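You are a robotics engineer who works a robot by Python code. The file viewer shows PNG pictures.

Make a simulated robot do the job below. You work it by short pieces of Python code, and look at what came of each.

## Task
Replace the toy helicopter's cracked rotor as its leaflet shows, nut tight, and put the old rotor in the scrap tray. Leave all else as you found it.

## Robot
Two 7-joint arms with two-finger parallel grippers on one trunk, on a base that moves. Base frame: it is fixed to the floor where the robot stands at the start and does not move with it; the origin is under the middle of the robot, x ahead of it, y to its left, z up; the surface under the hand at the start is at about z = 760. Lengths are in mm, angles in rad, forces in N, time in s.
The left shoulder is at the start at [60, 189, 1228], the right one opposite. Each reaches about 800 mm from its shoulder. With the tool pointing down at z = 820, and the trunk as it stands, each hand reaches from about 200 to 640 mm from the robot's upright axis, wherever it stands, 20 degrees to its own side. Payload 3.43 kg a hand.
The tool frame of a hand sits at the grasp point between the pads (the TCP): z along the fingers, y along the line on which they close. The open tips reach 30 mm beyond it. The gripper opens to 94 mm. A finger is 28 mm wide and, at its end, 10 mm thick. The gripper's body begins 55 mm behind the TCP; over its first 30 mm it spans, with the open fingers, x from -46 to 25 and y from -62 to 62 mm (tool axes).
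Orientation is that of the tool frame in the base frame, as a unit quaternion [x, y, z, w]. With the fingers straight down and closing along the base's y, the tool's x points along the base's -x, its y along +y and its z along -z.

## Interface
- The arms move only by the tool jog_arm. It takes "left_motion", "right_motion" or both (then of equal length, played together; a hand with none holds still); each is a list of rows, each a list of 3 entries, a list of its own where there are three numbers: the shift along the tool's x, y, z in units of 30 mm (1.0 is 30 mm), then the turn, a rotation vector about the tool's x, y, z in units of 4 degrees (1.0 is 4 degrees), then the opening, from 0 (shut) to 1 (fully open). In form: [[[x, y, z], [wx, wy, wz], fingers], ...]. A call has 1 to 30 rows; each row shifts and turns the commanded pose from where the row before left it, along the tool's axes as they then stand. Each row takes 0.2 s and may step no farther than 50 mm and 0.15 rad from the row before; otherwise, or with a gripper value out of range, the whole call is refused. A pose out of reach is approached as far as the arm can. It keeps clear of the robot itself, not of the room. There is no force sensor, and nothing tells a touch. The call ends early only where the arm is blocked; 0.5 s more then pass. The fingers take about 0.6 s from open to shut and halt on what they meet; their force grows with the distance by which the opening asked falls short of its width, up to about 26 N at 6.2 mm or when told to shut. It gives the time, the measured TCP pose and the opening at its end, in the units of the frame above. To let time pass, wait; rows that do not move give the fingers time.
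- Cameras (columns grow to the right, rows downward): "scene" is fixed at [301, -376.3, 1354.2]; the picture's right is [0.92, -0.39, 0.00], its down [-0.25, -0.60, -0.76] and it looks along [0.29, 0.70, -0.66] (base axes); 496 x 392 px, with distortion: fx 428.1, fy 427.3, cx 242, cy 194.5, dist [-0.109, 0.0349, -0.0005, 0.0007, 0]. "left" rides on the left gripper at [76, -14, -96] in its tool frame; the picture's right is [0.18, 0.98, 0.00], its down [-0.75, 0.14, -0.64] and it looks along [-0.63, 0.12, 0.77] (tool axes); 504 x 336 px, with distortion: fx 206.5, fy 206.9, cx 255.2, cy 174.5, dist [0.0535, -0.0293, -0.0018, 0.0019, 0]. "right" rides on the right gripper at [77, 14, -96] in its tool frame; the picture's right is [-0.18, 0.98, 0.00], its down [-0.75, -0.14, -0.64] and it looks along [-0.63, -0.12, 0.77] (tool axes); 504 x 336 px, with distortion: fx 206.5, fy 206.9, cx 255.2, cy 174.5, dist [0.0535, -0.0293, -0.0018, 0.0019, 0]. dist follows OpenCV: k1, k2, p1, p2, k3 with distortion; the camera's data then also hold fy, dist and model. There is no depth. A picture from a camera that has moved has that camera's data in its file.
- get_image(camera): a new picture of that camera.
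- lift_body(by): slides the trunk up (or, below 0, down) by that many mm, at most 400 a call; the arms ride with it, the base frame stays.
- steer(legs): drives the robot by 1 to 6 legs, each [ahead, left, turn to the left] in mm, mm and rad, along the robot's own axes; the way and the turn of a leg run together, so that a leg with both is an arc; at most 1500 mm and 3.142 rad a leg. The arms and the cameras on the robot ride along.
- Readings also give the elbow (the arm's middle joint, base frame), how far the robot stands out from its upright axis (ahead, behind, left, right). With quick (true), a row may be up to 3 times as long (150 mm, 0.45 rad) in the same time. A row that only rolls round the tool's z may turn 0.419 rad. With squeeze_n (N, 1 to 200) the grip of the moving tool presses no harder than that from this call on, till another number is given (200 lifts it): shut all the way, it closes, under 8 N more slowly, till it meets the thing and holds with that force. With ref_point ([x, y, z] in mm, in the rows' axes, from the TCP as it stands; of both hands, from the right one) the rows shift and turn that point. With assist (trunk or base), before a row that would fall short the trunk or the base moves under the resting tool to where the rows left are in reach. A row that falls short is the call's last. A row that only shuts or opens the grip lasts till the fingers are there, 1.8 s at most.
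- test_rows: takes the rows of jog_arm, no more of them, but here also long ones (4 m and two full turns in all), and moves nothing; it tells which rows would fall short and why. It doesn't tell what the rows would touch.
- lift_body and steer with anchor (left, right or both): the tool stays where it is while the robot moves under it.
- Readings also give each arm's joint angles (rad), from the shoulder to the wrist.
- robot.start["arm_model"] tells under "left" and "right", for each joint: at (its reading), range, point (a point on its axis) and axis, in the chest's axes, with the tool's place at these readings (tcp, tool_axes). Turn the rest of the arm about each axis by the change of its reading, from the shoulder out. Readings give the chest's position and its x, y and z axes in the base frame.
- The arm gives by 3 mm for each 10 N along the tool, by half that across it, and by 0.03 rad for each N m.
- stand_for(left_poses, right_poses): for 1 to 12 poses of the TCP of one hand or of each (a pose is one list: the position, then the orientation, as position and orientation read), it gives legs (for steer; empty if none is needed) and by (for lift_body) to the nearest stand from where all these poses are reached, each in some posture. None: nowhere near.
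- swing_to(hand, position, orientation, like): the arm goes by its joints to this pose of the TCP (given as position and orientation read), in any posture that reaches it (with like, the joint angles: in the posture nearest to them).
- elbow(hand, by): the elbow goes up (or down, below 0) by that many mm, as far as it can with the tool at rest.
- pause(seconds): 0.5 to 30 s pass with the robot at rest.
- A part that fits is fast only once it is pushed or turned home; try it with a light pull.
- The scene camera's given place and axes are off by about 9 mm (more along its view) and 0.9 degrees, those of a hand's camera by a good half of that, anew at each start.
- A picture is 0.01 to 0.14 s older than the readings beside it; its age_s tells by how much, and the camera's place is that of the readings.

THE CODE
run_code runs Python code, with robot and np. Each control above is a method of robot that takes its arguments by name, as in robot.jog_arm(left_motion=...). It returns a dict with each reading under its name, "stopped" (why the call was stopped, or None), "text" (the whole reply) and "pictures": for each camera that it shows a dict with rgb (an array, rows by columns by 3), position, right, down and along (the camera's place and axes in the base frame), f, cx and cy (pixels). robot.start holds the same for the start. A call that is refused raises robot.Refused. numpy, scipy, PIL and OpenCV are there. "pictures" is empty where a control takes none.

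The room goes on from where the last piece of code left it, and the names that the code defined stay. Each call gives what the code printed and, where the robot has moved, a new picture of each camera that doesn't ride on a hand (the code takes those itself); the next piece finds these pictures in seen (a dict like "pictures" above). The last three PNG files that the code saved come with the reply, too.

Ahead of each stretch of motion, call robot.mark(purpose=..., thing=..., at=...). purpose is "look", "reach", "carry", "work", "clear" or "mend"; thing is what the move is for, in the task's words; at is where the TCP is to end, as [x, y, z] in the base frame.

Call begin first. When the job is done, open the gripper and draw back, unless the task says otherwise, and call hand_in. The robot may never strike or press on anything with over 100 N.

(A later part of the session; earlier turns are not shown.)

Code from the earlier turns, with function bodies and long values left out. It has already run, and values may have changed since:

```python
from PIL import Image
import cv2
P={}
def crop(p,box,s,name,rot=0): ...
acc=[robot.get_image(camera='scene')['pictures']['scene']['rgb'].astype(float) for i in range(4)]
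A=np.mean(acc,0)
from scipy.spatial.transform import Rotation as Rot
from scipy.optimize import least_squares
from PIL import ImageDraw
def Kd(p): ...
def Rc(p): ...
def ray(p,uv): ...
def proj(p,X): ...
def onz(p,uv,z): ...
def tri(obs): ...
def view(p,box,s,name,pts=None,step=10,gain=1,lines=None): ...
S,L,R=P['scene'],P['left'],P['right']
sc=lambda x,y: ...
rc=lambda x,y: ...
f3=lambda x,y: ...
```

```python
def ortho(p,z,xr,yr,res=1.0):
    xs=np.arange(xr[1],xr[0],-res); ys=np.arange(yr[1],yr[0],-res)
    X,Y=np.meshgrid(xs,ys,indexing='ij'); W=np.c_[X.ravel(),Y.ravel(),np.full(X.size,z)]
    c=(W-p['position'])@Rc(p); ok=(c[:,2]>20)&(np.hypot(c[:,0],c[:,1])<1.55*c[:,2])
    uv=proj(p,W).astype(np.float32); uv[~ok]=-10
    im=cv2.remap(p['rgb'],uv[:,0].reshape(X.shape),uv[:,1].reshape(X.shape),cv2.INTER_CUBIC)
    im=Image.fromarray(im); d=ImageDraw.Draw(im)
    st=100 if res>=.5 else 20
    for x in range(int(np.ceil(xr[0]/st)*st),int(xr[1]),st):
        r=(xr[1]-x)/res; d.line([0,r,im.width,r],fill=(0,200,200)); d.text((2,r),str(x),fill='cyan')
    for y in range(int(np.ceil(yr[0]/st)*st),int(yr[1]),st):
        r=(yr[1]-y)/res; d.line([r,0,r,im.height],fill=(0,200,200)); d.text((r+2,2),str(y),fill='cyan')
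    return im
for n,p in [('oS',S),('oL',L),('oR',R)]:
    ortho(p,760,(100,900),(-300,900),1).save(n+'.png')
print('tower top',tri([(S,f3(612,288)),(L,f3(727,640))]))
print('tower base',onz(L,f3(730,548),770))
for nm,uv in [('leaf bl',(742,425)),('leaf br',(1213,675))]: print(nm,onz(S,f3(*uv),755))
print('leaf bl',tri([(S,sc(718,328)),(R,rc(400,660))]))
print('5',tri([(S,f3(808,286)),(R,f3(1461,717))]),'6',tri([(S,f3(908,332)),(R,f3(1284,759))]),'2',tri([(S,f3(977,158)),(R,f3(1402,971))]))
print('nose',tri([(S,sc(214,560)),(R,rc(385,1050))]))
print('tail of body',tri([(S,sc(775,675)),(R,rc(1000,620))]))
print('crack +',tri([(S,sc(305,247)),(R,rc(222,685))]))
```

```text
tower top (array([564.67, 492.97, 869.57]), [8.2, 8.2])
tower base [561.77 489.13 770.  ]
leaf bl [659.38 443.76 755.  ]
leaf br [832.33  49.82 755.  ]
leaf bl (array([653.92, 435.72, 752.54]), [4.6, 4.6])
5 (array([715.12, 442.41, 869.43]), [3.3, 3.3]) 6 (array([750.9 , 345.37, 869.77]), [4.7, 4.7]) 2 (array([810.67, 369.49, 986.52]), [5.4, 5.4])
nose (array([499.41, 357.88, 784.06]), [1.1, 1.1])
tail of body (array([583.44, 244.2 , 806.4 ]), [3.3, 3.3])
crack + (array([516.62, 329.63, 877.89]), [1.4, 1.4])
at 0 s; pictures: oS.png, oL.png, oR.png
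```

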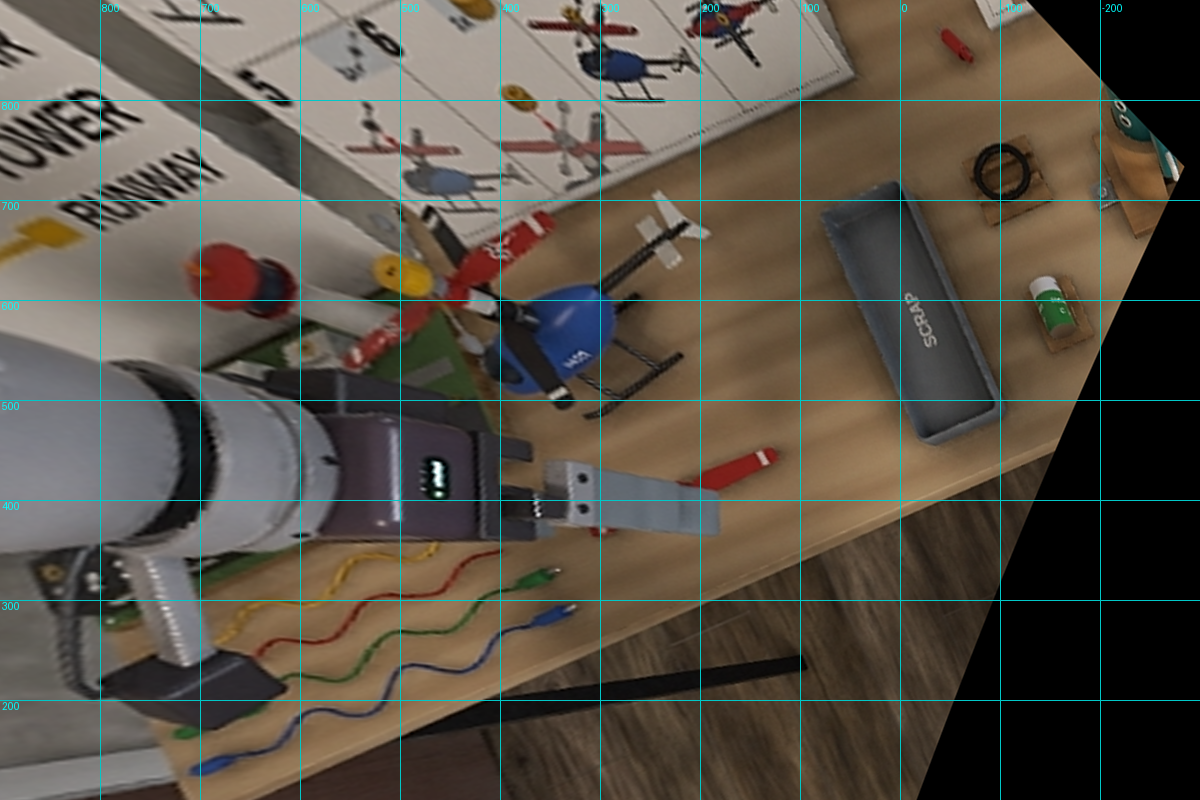

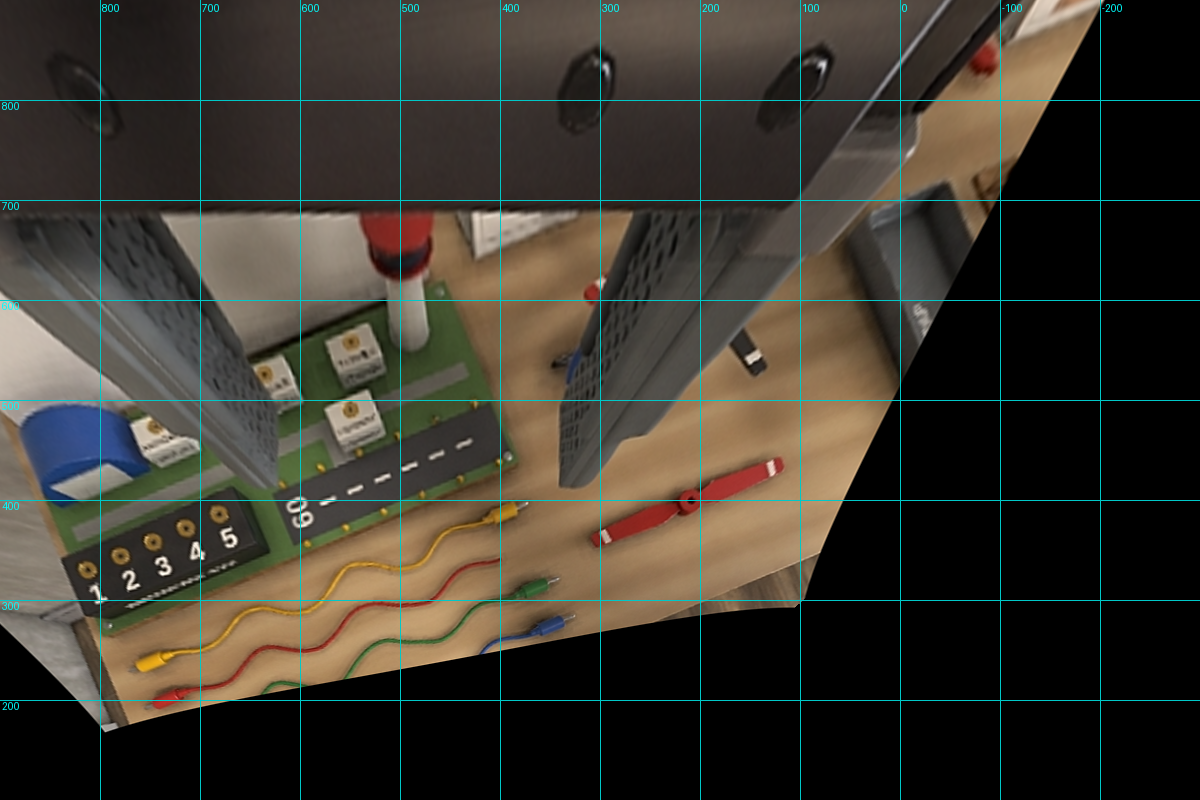

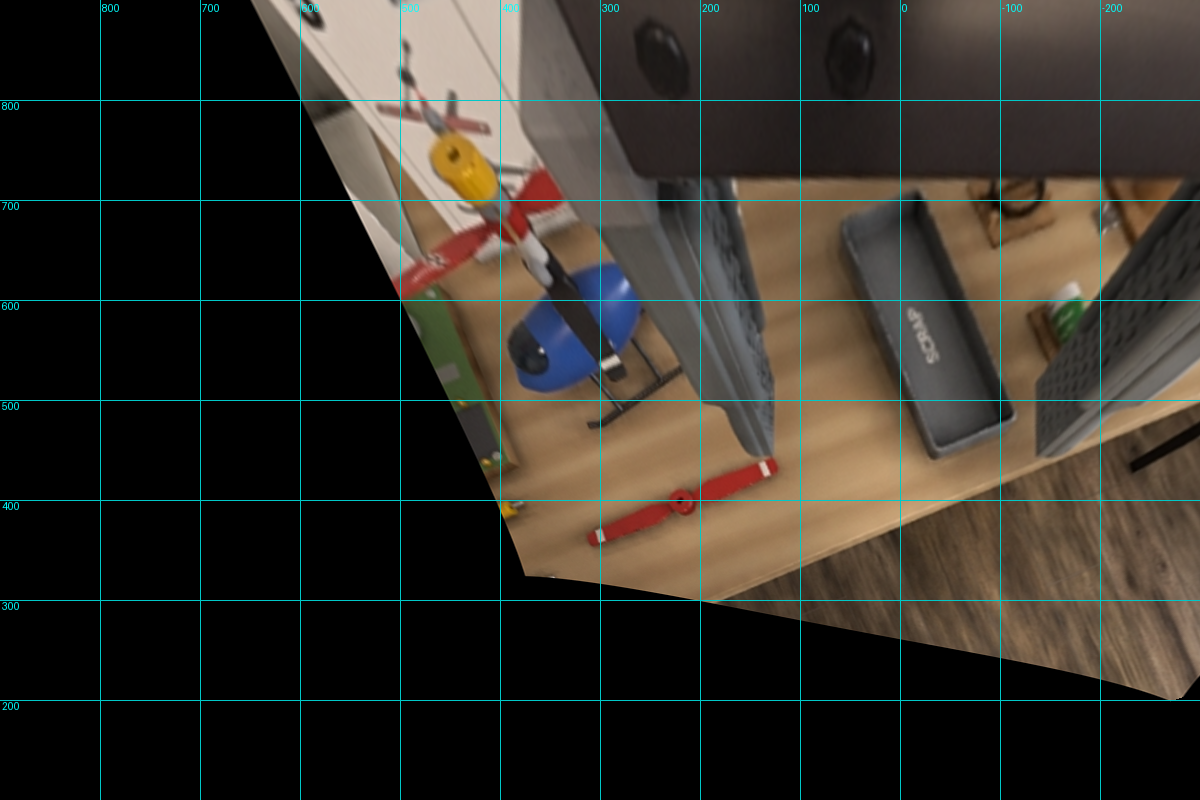

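```python
AM=robot.start['arm_model']
def fk(h,q,full=False):
    m=AM[h]; Rm=np.eye(3); t=np.zeros(3); pts=[]
    for i in range(7):
        p=np.array(m['point'][i]); a=np.array(m['axis'][i]); a=a/np.linalg.norm(a)
        pts.append(Rm@p+t)
        Ri=Rot.from_rotvec(a*(q[i]-m['at'][i])).as_matrix()
        t=t+Rm@(p-Ri@p); Rm=Rm@Ri
    out=(Rm@np.array(m['tcp'])+t, Rm@np.array(m['tool_axes']).T)
    return out+(np.array(pts),) if full else out
def Rz(d): return Rot.from_euler('z',d,degrees=True).as_matrix()
def down(yaw):  # tool down, tool x (camera side) pointing at heading yaw
    c,s=np.cos(np.radians(yaw)),np.sin(np.radians(yaw))
    x=np.array([c,s,0]); z=np.array([0,0,-1.]); return np.c_[x,np.cross(z,x),z]
def tilt(yaw,below): # tool z heading yaw, 'below' degrees under horizontal, camera on top
    return down(yaw)@Rot.from_euler('y',90-below,degrees=True).as_matrix()
def ik(h,p,Rm,stand,q0,cz=1227):
    B=Rz(stand[2]); pl=B.T@(np.array(p)-[stand[0],stand[1],cz]); Rl=B.T@Rm
    rg=np.array(AM[h]['range']); q0=np.array(q0,float)
    def f(q):
        a,b=fk(h,q); return np.r_[(a-pl),200*Rot.from_matrix(Rl.T@b).as_rotvec(),1.0*(q-q0)[:6]]
    s=least_squares(f,np.clip(q0,rg[:,0]+.01,rg[:,1]-.01),bounds=(rg[:,0],rg[:,1]))
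    return s.x,np.linalg.norm(s.fun[:6])
M0=np.array([543,282.]); hd=126; nd=np.array([np.cos(np.radians(hd)),np.sin(np.radians(hd))])
pL=np.r_[M0+62*nd,803]; RL=tilt(hd-180,20); print(RL)
qL=robot.start['left_joint angles']; qR=robot.start['right_joint angles']
for st in [(0,0,0),(0,0,22),(20,100,15),(20,100,22),(0,150,10),(40,130,22),(0,200,5)]:
    print(st)
    for q0 in ([0.5,0.8,0.6,1.2,1.3,-1.0,0.0],[0.5,0.8,0.6,1.2,-1.3,0.8,0.0]):
        print('  L',*ik('left',pL,RL,st,q0))
    for nm,p,y in [('nut',[543,282,925],216),('nuthi',[543,282,990],216),('spare',[396,216,790],203),('tray',[575,-22,800],112)]:
        print('  R',nm,*ik('right',p,down(y),st,qR))
qq=lambda Rm:list(Rot.from_matrix(Rm).as_quat())
print(robot.stand_for(left_poses=[list(pL)+qq(RL)],right_poses=[[543,282,925]+qq(down(216)),[543,282,990]+qq(down(216)),[396,216,790]+qq(down(203)),[575,-22,800]+qq(down(112))])['text'])
```

```text
[[ 0.2  -0.81  0.55]
 [-0.28 -0.59 -0.76]
 [ 0.94  0.   -0.34]]
(0, 0, 0)
  L [ 0.66  1.74 -0.21  1.34  1.46  0.96  0.28] 57.63995361579451
  L [ 0.66  1.74 -0.21  1.34  1.46  0.96  0.28] 57.639958438403184
  R nut [-0.77  1.68 -0.21  0.47 -0.    0.96  0.14] 65.24914403370326
  R nuthi [-0.77  1.51 -0.21  0.62 -0.    0.96  0.14] 64.24240949874307
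  R spare [-0.88  1.67 -0.01  0.69 -0.    0.78  0.48] 0.039028112286549045
  R tray [-0.32  1.76 -0.08  0.57 -0.    0.9   1.5 ] 0.06740447608620677
(0, 0, 22)
  L [ 0.17  1.86 -0.21  0.99  1.48  0.96  0.53] 55.360977476623404
  L [ 0.17  1.86 -0.21  0.99  1.48  0.96  0.53] 55.36098195519381
  R nut [-0.42  1.55 -0.21  0.75 -0.    0.96  0.18] 22.028496925237864
  R nuthi [-0.42  1.37 -0.21  0.91 -0.    0.96  0.18] 25.62141886628238
  R spare [-0.56  1.35  0.25  1.11 -0.    0.44  0.54] 0.010108049713581617
  R tray [ 0.1   1.34  0.23  1.1  -0.    0.48  1.48] 0.011163219028214584
(20, 100, 15)
  L [0.15 1.33 1.14 0.14 1.57 0.96 0.57] 41.75657391471792
  L [0.15 1.33 1.14 0.14 1.57 0.96 0.57] 41.756552803445494
  R nut [-0.44  1.28  0.06  0.92 -0.    0.88  0.07] 0.021978981097155886
  R nuthi [-0.44  1.13  0.06  0.99 -0.    0.96  0.07] 0.01952326719790922
  R spare [-0.55  1.17  0.42  1.35 -0.    0.2   0.41] 0.0042146677007161275
  R tray [ 0.16  1.29  0.28  1.17 -0.    0.41  1.29] 0.008956986680019034
(20, 100, 22)
  L [0.01 1.42 0.97 0.18 1.57 0.96 0.61] 39.800795541233384
  L [0.01 1.42 0.97 0.18 1.57 0.96 0.61] 39.80077390162762
  R nut [-0.32  1.16  0.13  1.08 -0.    0.77  0.08] 0.014540586786113379
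  R nuthi [-0.32  1.02  0.12  1.14 -0.    0.86  0.08] 0.01338339387945354
  R spare [-0.44  1.12  0.48  1.42 -0.01  0.13  0.43] 0.0035787363199651784
  R tray [ 0.31  1.22  0.33  1.25 -0.01  0.34  1.27] 0.007152783457200133
(0, 150, 10)
  L [0.14 1.35 1.21 0.03 1.65 0.96 0.58] 31.31478563582643
  L [0.14 1.35 1.21 0.03 1.65 0.96 0.58] 31.314795018082275
  R nut [-0.43  1.3   0.05  0.9  -0.    0.9  -0.03] 0.023307703578165924
  R nuthi [-0.43  1.21 -0.1   1.07 -0.    0.96 -0.03] 0.10751148381250607
  R spare [-0.5   1.16  0.42  1.36 -0.    0.2   0.28] 0.004143269688015149
  R tray [ 0.16  1.4   0.18  1.02 -0.    0.54  1.2 ] 0.014033637387054406
(40, 130, 22)
  L [-0.03  1.36  1.19  0.03  1.61  0.96  0.6 ] 35.20807696239624
  L [-0.03  1.36  1.19  0.03  1.61  0.96  0.6 ] 35.208084652307015
  R nut [-0.3   1.03  0.22  1.25 -0.    0.64  0.06] 0.00887350986097939
  R nuthi [-0.3   0.88  0.2   1.32 -0.    0.74  0.06] 0.008364188510476225
  R spare [-0.42  1.1   0.46  1.59  0.09 -0.01  0.32] 0.05309634866760694
  R tray [ 0.38  1.17  0.38  1.32 -0.01  0.26  1.2 ] 0.005987177192227212
(0, 200, 5)
  L [0.13 1.3  1.32 0.03 1.76 0.96 0.51] 23.657845346652596
  L [0.13 1.3  1.32 0.03 1.76 0.96 0.51] 23.657859637707794
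  R nut [-0.43  1.25  0.08  0.97 -0.    0.85 -0.11] 0.01950352568820395
  R nuthi [-0.43  1.1   0.08  1.04 -0.    0.93 -0.11] 0.01753823413134329
  R spare [-0.47  1.14  0.45  1.4  -0.01  0.16  0.16] 0.003754976501340214
  R tray [ 0.16  1.47  0.12  0.93 -0.    0.62  1.11] 0.01851977478193062
legs: [[150.0, 150.0, 0.0]]
by: 0.0
at 0 s; pictures: scene
```

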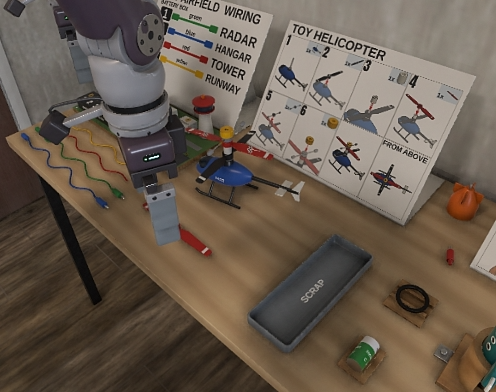

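```python
rng=np.random.default_rng(0)
def ikm(h,p,Rm,stand,q0,cz=1227):
    # keep away from limits
    B=Rz(stand[2]); pl=B.T@(np.array(p)-[stand[0],stand[1],cz]); Rl=B.T@Rm
    rg=np.array(AM[h]['range']); 
    def f(q):
        a,b=fk(h,q); mg=np.minimum(q-rg[:,0],rg[:,1]-q)
        return np.r_[(a-pl),200*Rot.from_matrix(Rl.T@b).as_rotvec(),3*np.maximum(0,0.5-mg)**2]
    s=least_squares(f,np.clip(q0,rg[:,0]+.01,rg[:,1]-.01),bounds=(rg[:,0],rg[:,1]),max_nfev=60)
    q=s.x
    return q,round(np.linalg.norm(s.fun[:6]),1),round(np.minimum(q-rg[:,0],rg[:,1]-q).min(),2)
for th in (20,28):
  RL=tilt(hd-180,th); pL=np.r_[M0+66*nd,805]
  for st,cz in [((20,100,20),1227),((20,200,10),1227),((20,240,10),1227),((20,240,15),1227),((20,240,15),1150),((0,280,10),1227)]:
    print(th,st,cz,'edge dist',round(346-st[0]*.924-st[1]*.383))
    for q0 in ([0.2,1.3,0.6,.8,1.3,.8,0.5],[0.2,1.2,0.5,1.2,-1.5,-1.2,-2.5]):
        print('  L',*ikm('left',pL,RL,st,q0,cz))
    if th==20:
      for nm,p,y in [('nut',[543,282,925],216),('nuthi',[543,282,980],216),('spare',[396,216,790],203),('tray',[575,-22,800],112)]:
        print('  R',nm,*ikm('right',p,down(y),st,qR,cz))
```

```text
20 (20, 100, 20) 1227 edge dist 289
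  L [0.06 1.37 1.02 0.2  1.57 0.96 0.58] 41.1 0.0
  L [ 0.12  1.64  0.54  0.46 -1.61 -1.19 -2.61] 0.0 0.39
  R nut [-0.35  1.28 -0.08  1.16 -0.    0.78  0.08] 0.0 0.18
  R nuthi [-0.35  1.16 -0.09  1.22 -0.    0.85  0.08] 0.0 0.11
  R spare [-0.47  1.17  0.37  1.47 -0.01  0.13  0.43] 0.0 0.82
  R tray [ 0.26  1.22  0.36  1.2  -0.01  0.36  1.28] 0.0 0.6
20 (20, 200, 10) 1227 edge dist 251
  L [0.05 1.27 1.36 0.03 1.76 0.96 0.5 ] 24.3 0.0
  L [ 0.1   1.37  1.07  0.34 -1.36 -1.12 -2.77] 0.0 0.24
  R nut [-0.37  1.2  -0.04  1.31 -0.    0.68 -0.09] 0.0 0.28
  R nuthi [-0.37  1.08 -0.06  1.37 -0.    0.76 -0.09] 0.0 0.2
  R spare [-0.42  1.13  0.41  1.57 -0.04  0.03  0.23] 0.0 0.87
  R tray [ 0.27  1.31  0.29  1.07 -0.    0.48  1.09] 0.0 0.48
20 (20, 240, 10) 1227 edge dist 236
  L [-0.05  1.29  1.36  0.03  1.86  0.96  0.47] 16.6 0.0
  L [-0.01  1.34  1.13  0.32 -1.25 -1.09 -2.79] 0.0 0.21
  R nut [-0.3   1.14 -0.01  1.41 -0.    0.61 -0.16] 0.0 0.35
  R nuthi [-0.3   1.02 -0.04  1.48 -0.    0.69 -0.16] 0.0 0.27
  R spare [-0.32  1.1   0.47  1.62  0.03 -0.04  0.06] 0.0 0.92
  R tray [ 0.36  1.35  0.23  1.08 -0.    0.49  1.01] 0.0 0.47
20 (20, 240, 15) 1227 edge dist 236
  L [-0.14  1.35  1.26  0.03  1.85  0.96  0.51] 14.0 0.0
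  L [-0.11  1.39  1.03  0.34 -1.25 -1.07 -2.76] 0.0 0.24
  R nut [-0.21  1.06  0.06  1.47 -0.    0.55 -0.16] 0.0 0.41
  R nuthi [-0.21  0.97 -0.02  1.56 -0.    0.63 -0.16] 0.0 0.33
  R spare [-0.23  1.07  0.51  1.66  0.01 -0.1   0.08] 0.0 0.91
  R tray [ 0.47  1.29  0.29  1.11 -0.    0.45  0.99] 0.0 0.51
20 (20, 240, 15) 1150 edge dist 236
  L [-0.13  0.94  1.6   0.03  1.8   0.96  0.59] 10.9 0.0
  L [-0.11  0.97  1.32  0.43 -1.27 -1.06 -2.72] 0.0 0.28
  R nut [-0.21  0.92 -0.04  1.58 -0.    0.67 -0.16] 0.0 0.29
  R nuthi [-0.21  0.83 -0.07  1.6  -0.    0.79 -0.16] 0.0 0.17
  R spare [-0.23  0.75  0.61  1.77 -0.27  0.    0.36] 0.0 0.79
  R tray [ 0.47  1.09  0.23  1.34 -0.    0.48  0.99] 0.0 0.48
20 (0, 280, 10) 1227 edge dist 239
  L [-0.14  1.39  1.22  0.03  1.94  0.96  0.49] 5.8 0.0
  L [-0.13  1.39  1.04  0.34 -1.15 -1.04 -2.77] 0.0 0.23
  R nut [-0.2   1.14 -0.02  1.4  -0.    0.61 -0.25] 0.0 0.35
  R nuthi [-0.2   1.02 -0.04  1.47 -0.    0.7  -0.25] 0.0 0.26
  R spare [-0.18  1.09  0.47  1.61  0.04 -0.03 -0.09] 0.0 0.93
  R tray [ 0.43  1.53 -0.01  1.03 -0.    0.6   0.94] 0.0 0.36
28 (20, 100, 20) 1227 edge dist 289
  L [0.07 1.47 0.48 0.83 1.57 0.96 0.42] 17.0 0.0
  L [ 0.1   1.49  0.68  0.48 -1.67 -1.06 -2.58] 0.0 0.43
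28 (20, 200, 10) 1227 edge dist 251
  L [0.07 1.26 1.34 0.03 1.65 0.96 0.57] 0.6 0.0
  L [ 0.07  1.23  1.16  0.37 -1.4  -0.98 -2.72] 0.0 0.28
28 (20, 240, 10) 1227 edge dist 236
  L [-0.04  1.21  1.24  0.31  1.84  0.94  0.42] 0.0 0.02
  L [-0.04  1.21  1.21  0.35 -1.29 -0.94 -2.74] 0.0 0.26
28 (20, 240, 15) 1227 edge dist 236
  L [-0.14  1.26  1.14  0.32  1.83  0.93  0.46] 0.0 0.03
  L [-0.14  1.26  1.11  0.38 -1.3  -0.93 -2.71] 0.0 0.29
28 (20, 240, 15) 1150 edge dist 236
  L [-0.14  0.86  1.38  0.45  1.8   0.92  0.5 ] 0.0 0.04
  L [-0.14  0.87  1.31  0.55 -1.32 -0.93 -2.68] 0.0 0.32
28 (0, 280, 10) 1227 edge dist 239
  L [-0.16  1.26  1.14  0.32  1.93  0.89  0.44] 0.0 0.07
  L [-0.16  1.26  1.11  0.37 -1.2  -0.89 -2.72] 0.0 0.28
at 0 s; pictures: none, as the robot has not moved
```

```python
st0=robot.start
def pose(r,h): return np.array(r[h+'_position'],float),Rot.from_quat(r[h+'_orientation']).as_matrix()
pR0,RR0=pose(st0,'right'); pL0,RL0=pose(st0,'left')
def tl(pts,p,Rm): return np.atleast_2d(pts)@Rm.T+p
pts=tl([[77,14,-96],[0,0,0],[14,-47,30],[-14,-47,30],[14,-57,30],[-14,-57,30],[25,-62,-55],[-46,-62,-55],[25,-62,-85],[-46,-62,-85]],pR0,RR0)
view(A,(25,80,205,260),7,'a.png',pts=proj(S,pts),gain=1.3)
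view(L,(90,95,420,250),4,'b.png',pts=proj(L,tl([[x,y,z] for x in (-14,14) for y in (-47,47) for z in (30,0)],pL0,RL0)),gain=1.4)
view(R,(100,100,420,250),4,'c.png',pts=proj(R,tl([[x,y,z] for x in (-14,14) for y in (-47,47) for z in (30,0)],pR0,RR0)),gain=1.4)
```

```text
at 0 s; pictures: a.png, b.png, c.png
```

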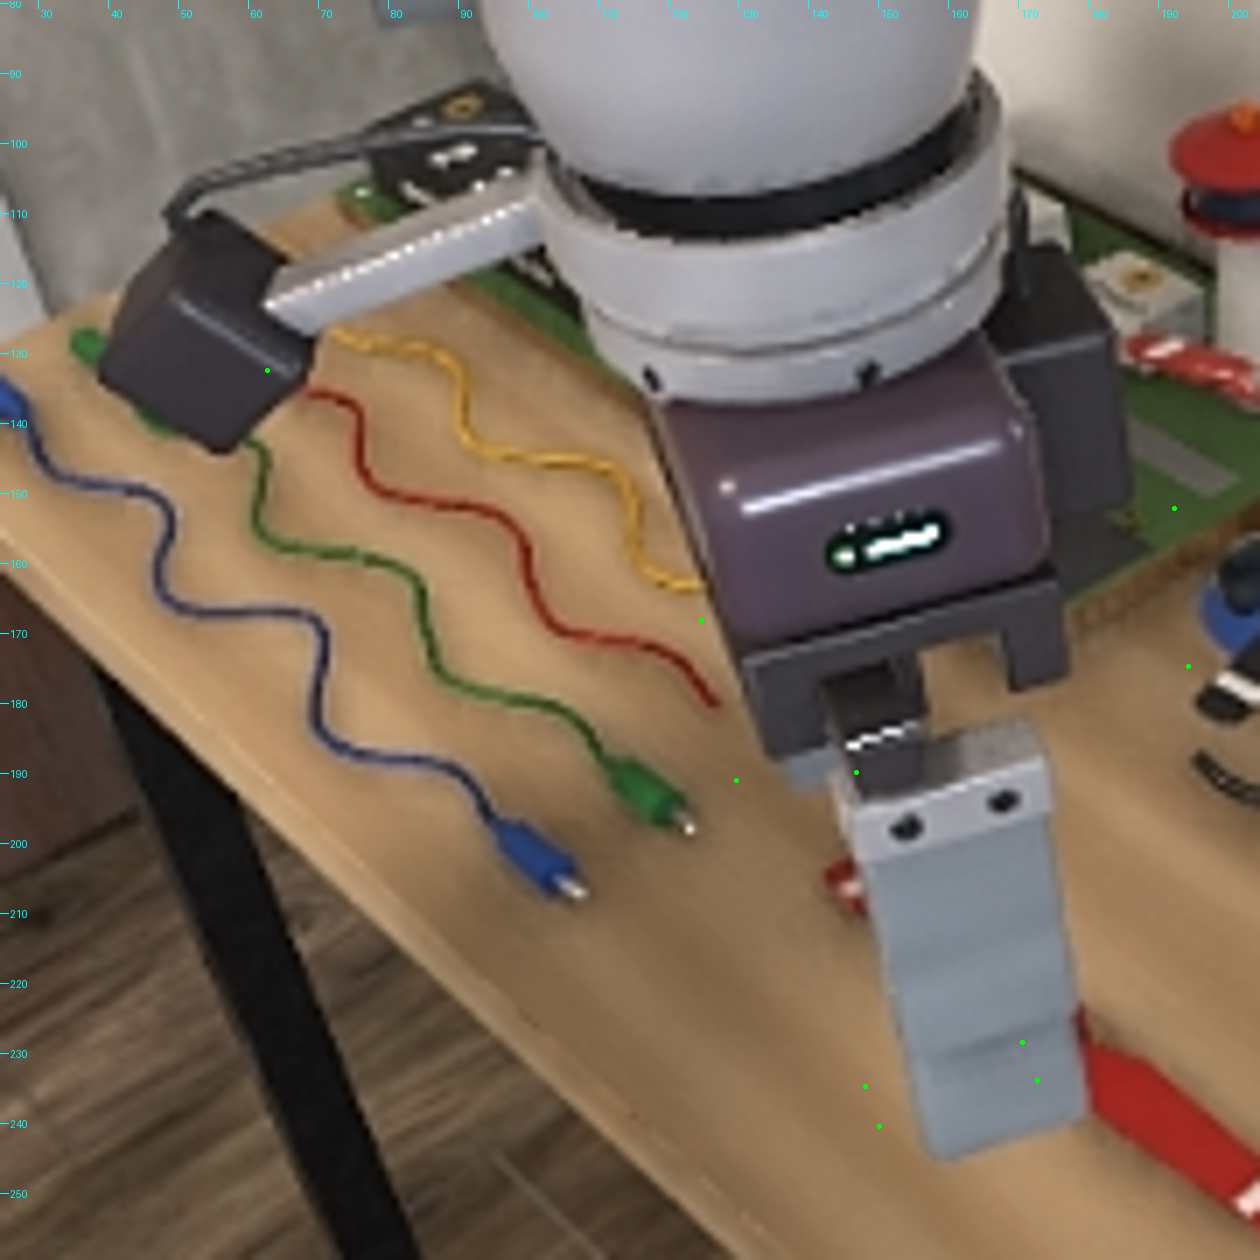

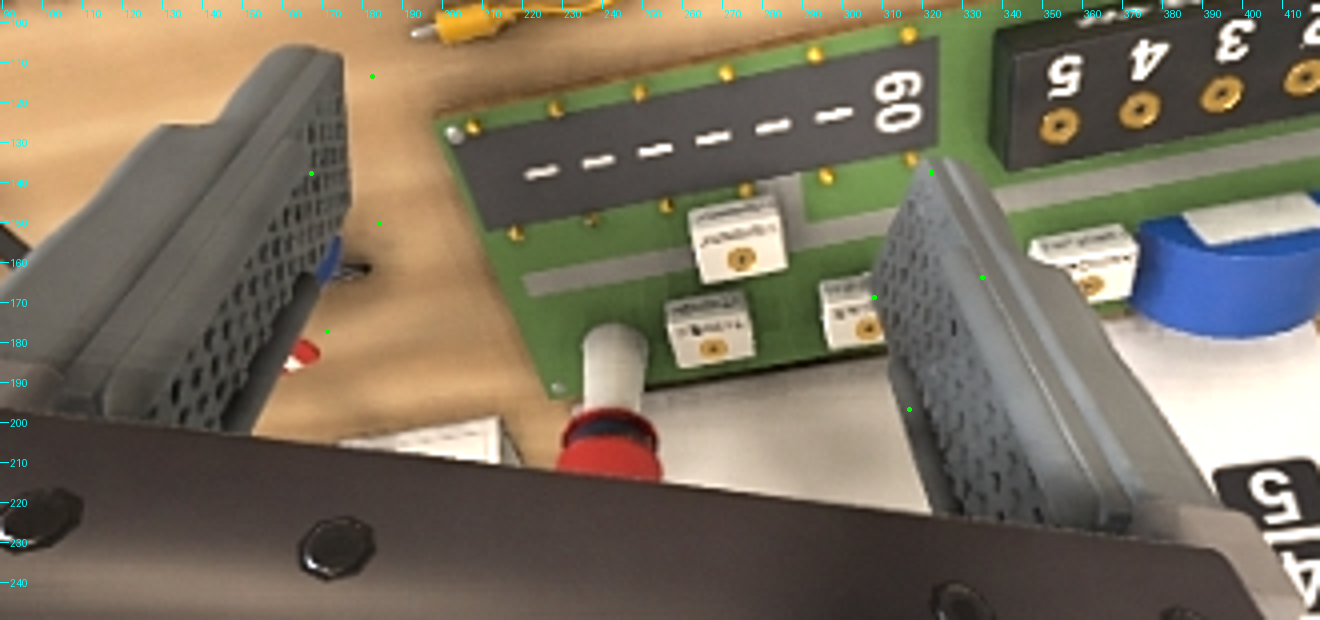

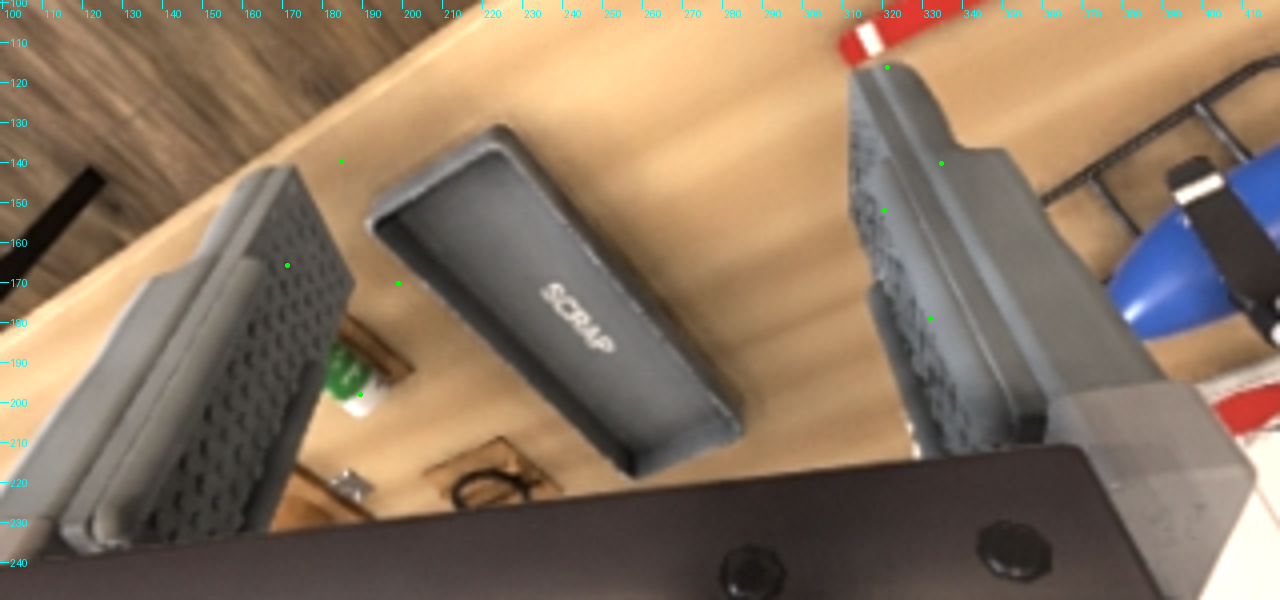

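```python
SH=[]  # all hand pictures with the hand's pose
def snap(h,n=1):
    r=robot.get_image(camera=h); p=r['pictures'][h]
    if n>1: p['rgb']=np.mean([p['rgb'].astype(float)]+[robot.get_image(camera=h)['pictures'][h]['rgb'].astype(float) for i in range(n-1)],0).round().astype(np.uint8)
    if h!='scene':
        p['tp'],p['tR']=pose(r if h+'_position' in r else cur,h); p['w']=(r if h+'_width' in r else cur)[h+'_width']
    p['h']=h; SH.append(p); p['id']=len(SH)-1
    return p
cur=robot.start
print(robot.get_image(camera='right').keys())
S0=snap('scene',3); L0=snap('left',3); R0=snap('right',3)
robot.mark(purpose='reach',thing='toy helicopter',at=[329,299,1011])
cur=robot.steer(legs=[[30,147,0.314]])
print(cur['text'])
L1=snap('left',3); R1=snap('right',3)
view(L1,(0,0,504,336),3,'a.png',step=20); view(R1,(0,0,504,336),3,'b.png',step=20)
```

```text
dict_keys(['stopped', 'text', 'taken', 'pictures'])
t: 2.0
left_position: [154.0, 696.2, 1036.4]
left_orientation: [-0.16, 0.987, 0.0, -0.001]
left_width: 93.7
left_joint angles: [0.838, 0.469, 0.316, 1.822, -0.002, 0.536, -0.838]
left_elbow: [87.6, 541.1, 1457.2]
right_position: [321.0, 303.0, 1010.1]
right_orientation: [-0.16, 0.987, -0.001, 0.0]
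right_width: 93.9
right_joint angles: [-0.679, 0.485, 0.386, 1.813, 0.0, 0.457, 0.679]
right_elbow: [240.2, 174.8, 1444.5]
trunk travel left (down, up): [-800.0, 190.0]
robot x, y, heading: [7.3, 150.2, 0.326]
stands out: [403.0, 262.0, 532.0, 279.0]
chest position: [6.2, 153.1, 1227.1]
chest axes: [[0.949, 0.3152, -0.0012], [-0.3152, 0.949, -0.0015], [0.0006, 0.0018, 1.0]]
at 2 s; pictures: scene, a.png, b.png
```

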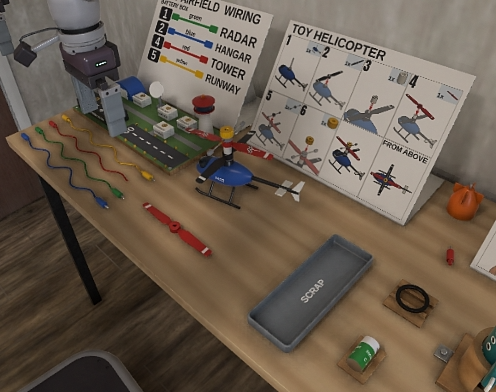

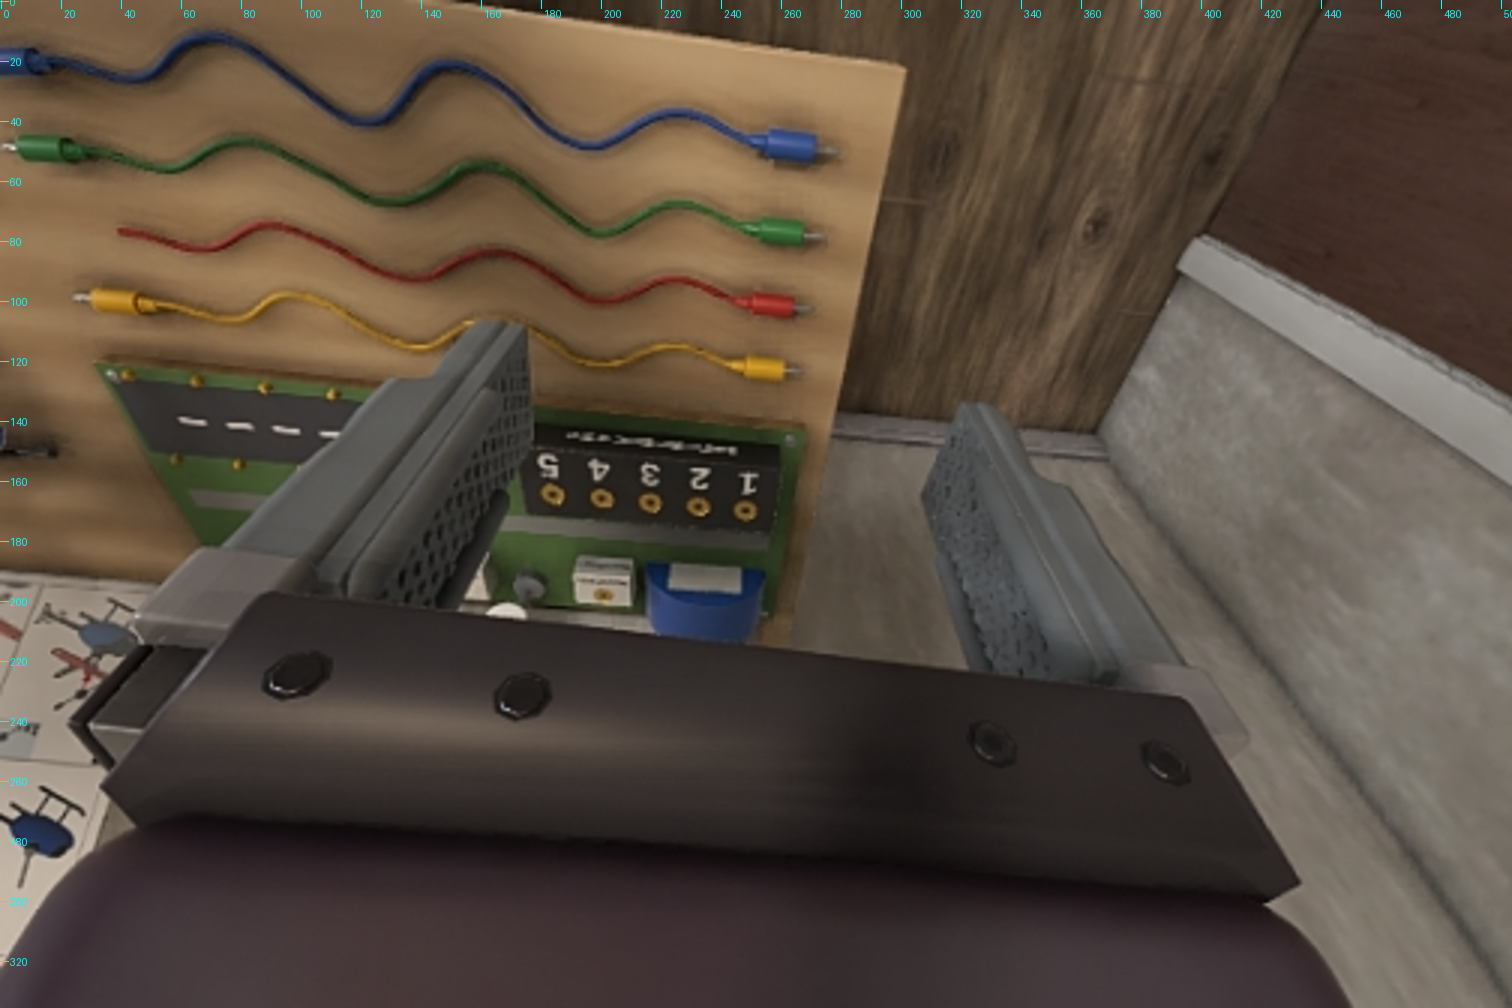

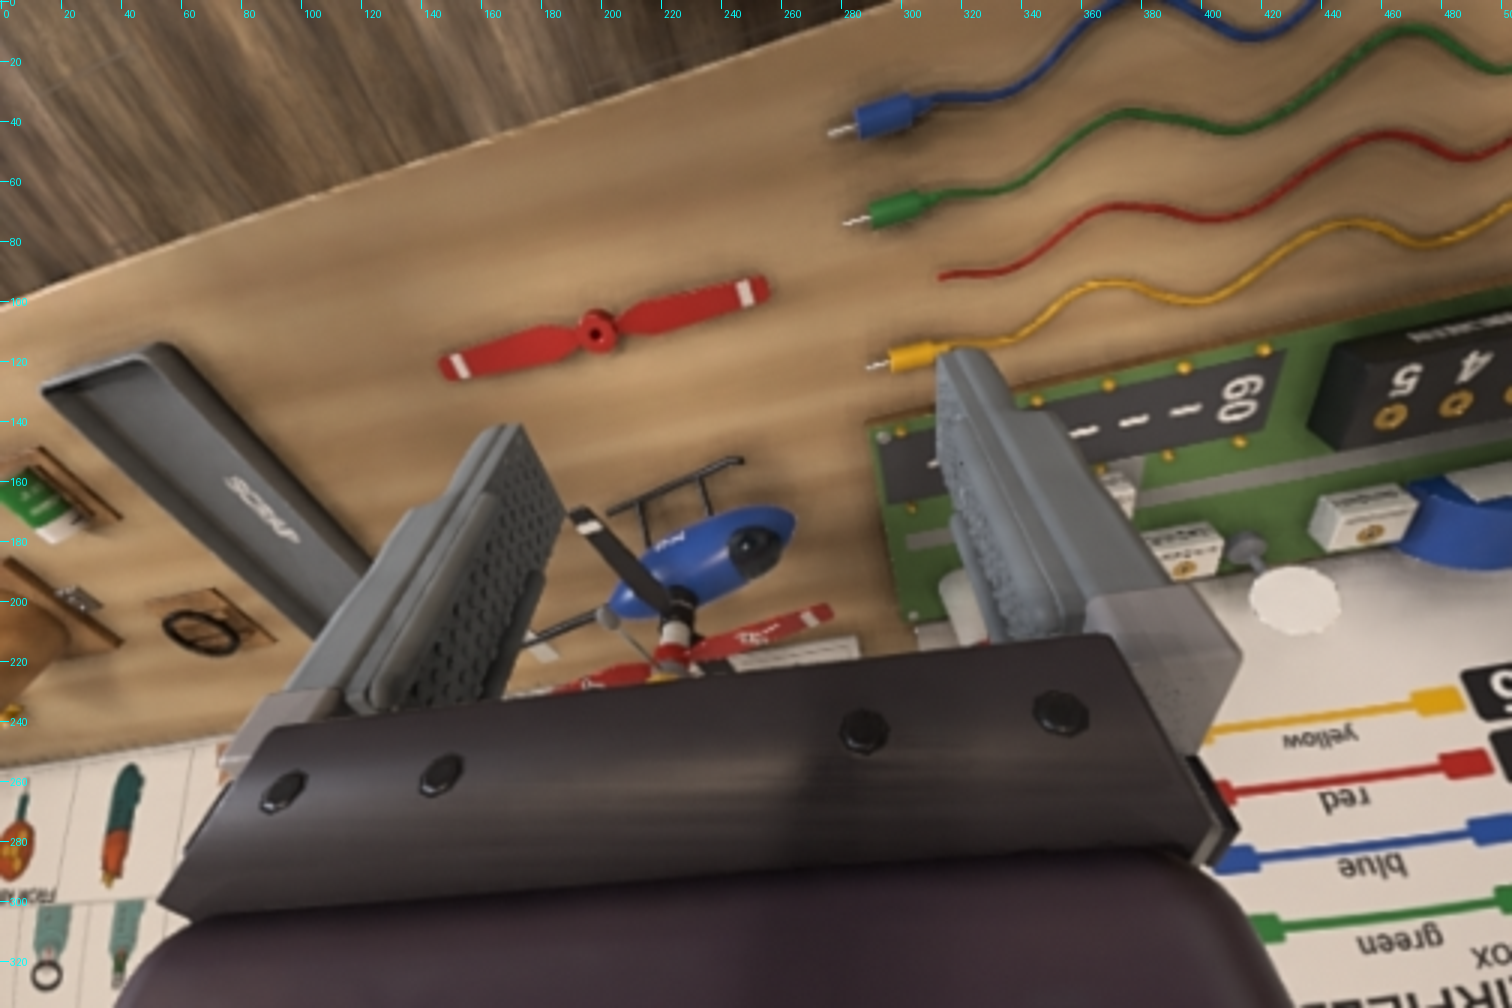

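```python
from scipy.spatial.transform import Slerp
CMD={h:pose(cur,h) for h in ('left','right')}; OPEN={'left':1.0,'right':1.0}
def rows_from(h,poses,opens):
    p,Rm=CMD[h]; rows=[]
    for (p1,R1),o in zip(poses,opens):
        d=Rm.T@(p1-p); w=Rot.from_matrix(Rm.T@R1).as_rotvec()
        rows.append([list(map(float,d/30)),list(map(float,np.degrees(w)/4)),float(np.clip(o,0,1))]); p,Rm=p1,R1
    return rows
def seg(a,b,n=None,step=35,ang=0.125,ease=True):
    p0,R0=a;p1,R1=b; p1=np.array(p1,float); w=Rot.from_matrix(R0.T@R1).as_rotvec()
    if n is None: n=max(1,int(np.ceil(max(np.linalg.norm(p1-p0)/step,np.linalg.norm(w)/ang)))+(1 if ease else 0))
    v=np.ones(n)
    if ease and n>=3: v[0]=v[-1]=.5
    t=np.cumsum(v)/v.sum()
    return [(p0+(p1-p0)*s,R0@Rot.from_rotvec(w*s).as_matrix()) for s in t]
def yawof(Rm): return np.degrees(np.arctan2(Rm[1,0],Rm[0,0]))%360
def rep(hs=('left','right')):
    for h in hs:
        p,Rm=pose(cur,h); e=np.degrees(Rot.from_matrix(Rm@CMD[h][1].T).as_rotvec())
        print(h,'t',cur['t'],'p',p,'yaw %.1f'%yawof(Rm),'err',p-CMD[h][0],'rot',e,'w',cur[h+'_width'],'q',np.array(cur[h+'_joint angles']),cur['stopped'] or '')
def play(h,poses,opens=None,quiet=False,**kw):
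    global cur
    if opens is None: opens=OPEN[h]
    if np.isscalar(opens): opens=np.linspace(OPEN[h],opens,len(poses)+1)[1:]
    rows=rows_from(h,poses,opens)
    cur=robot.jog_arm(**{h+'_motion':rows},**kw)
    CMD[h]=poses[-1]; OPEN[h]=float(opens[-1])
    if not quiet or cur['stopped']: rep([h])
    return cur
def go(h,p,Rm=None,o=None,n=None,step=35,**kw):
    return play(h,seg(CMD[h],(p,CMD[h][1] if Rm is None else Rm),n,step),o,**kw)
robot.mark(purpose='reach',thing='nut',at=[543,282,975])
go('right',[485,278,1000],down(165))
print(cur['text'])
R2=snap('right',3)
go('right',[540,282,975],down(115),o=0.85)
R3=snap('right',3)
view(R2,(0,0,504,336),3,'a.png',step=20); view(R3,(0,0,504,336),3,'b.png',step=20)
```

```text
right t 4.3 p [ 483.2  275.6 1000.8] yaw 165.1 err [-1.8 -2.4  0.8] rot [-0.11  0.01  0.07] w 93.9 q [-0.35  0.76  0.27  1.44  0.    0.68  0.93] 
t: 4.3
left_position: [153.9, 696.3, 1036.2]
left_orientation: [-0.16, 0.987, 0.0, -0.001]
left_width: 93.7
left_joint angles: [0.841, 0.469, 0.316, 1.822, 0.0, 0.536, -0.841]
left_elbow: [86.2, 541.2, 1456.9]
right_position: [483.2, 275.6, 1000.8]
right_orientation: [0.13, 0.992, -0.001, 0.0]
right_width: 93.9
right_joint angles: [-0.346, 0.757, 0.265, 1.443, 0.002, 0.675, 0.925]
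right_elbow: [326.5, 154.7, 1394.5]
right joints allow a turn about the tool's z of: [2.094, -3.84]
trunk travel left (down, up): [-800.0, 190.0]
robot x, y, heading: [7.4, 150.1, 0.326]
stands out: [545.0, 262.0, 533.0, 271.0]
chest position: [7.1, 153.7, 1227.4]
chest axes: [[0.949, 0.3151, -0.0016], [-0.3151, 0.949, -0.0014], [0.0011, 0.0018, 1.0]]
right t 6.3 p [539.1 281.  976.5] yaw 114.9 err [-0.9 -1.   1.5] rot [-0.17  0.38 -0.09] w 79.9 q [-0.28  0.97  0.19  1.19  0.    0.79  1.74]
at 6 s; pictures: scene, a.png, b.png
```

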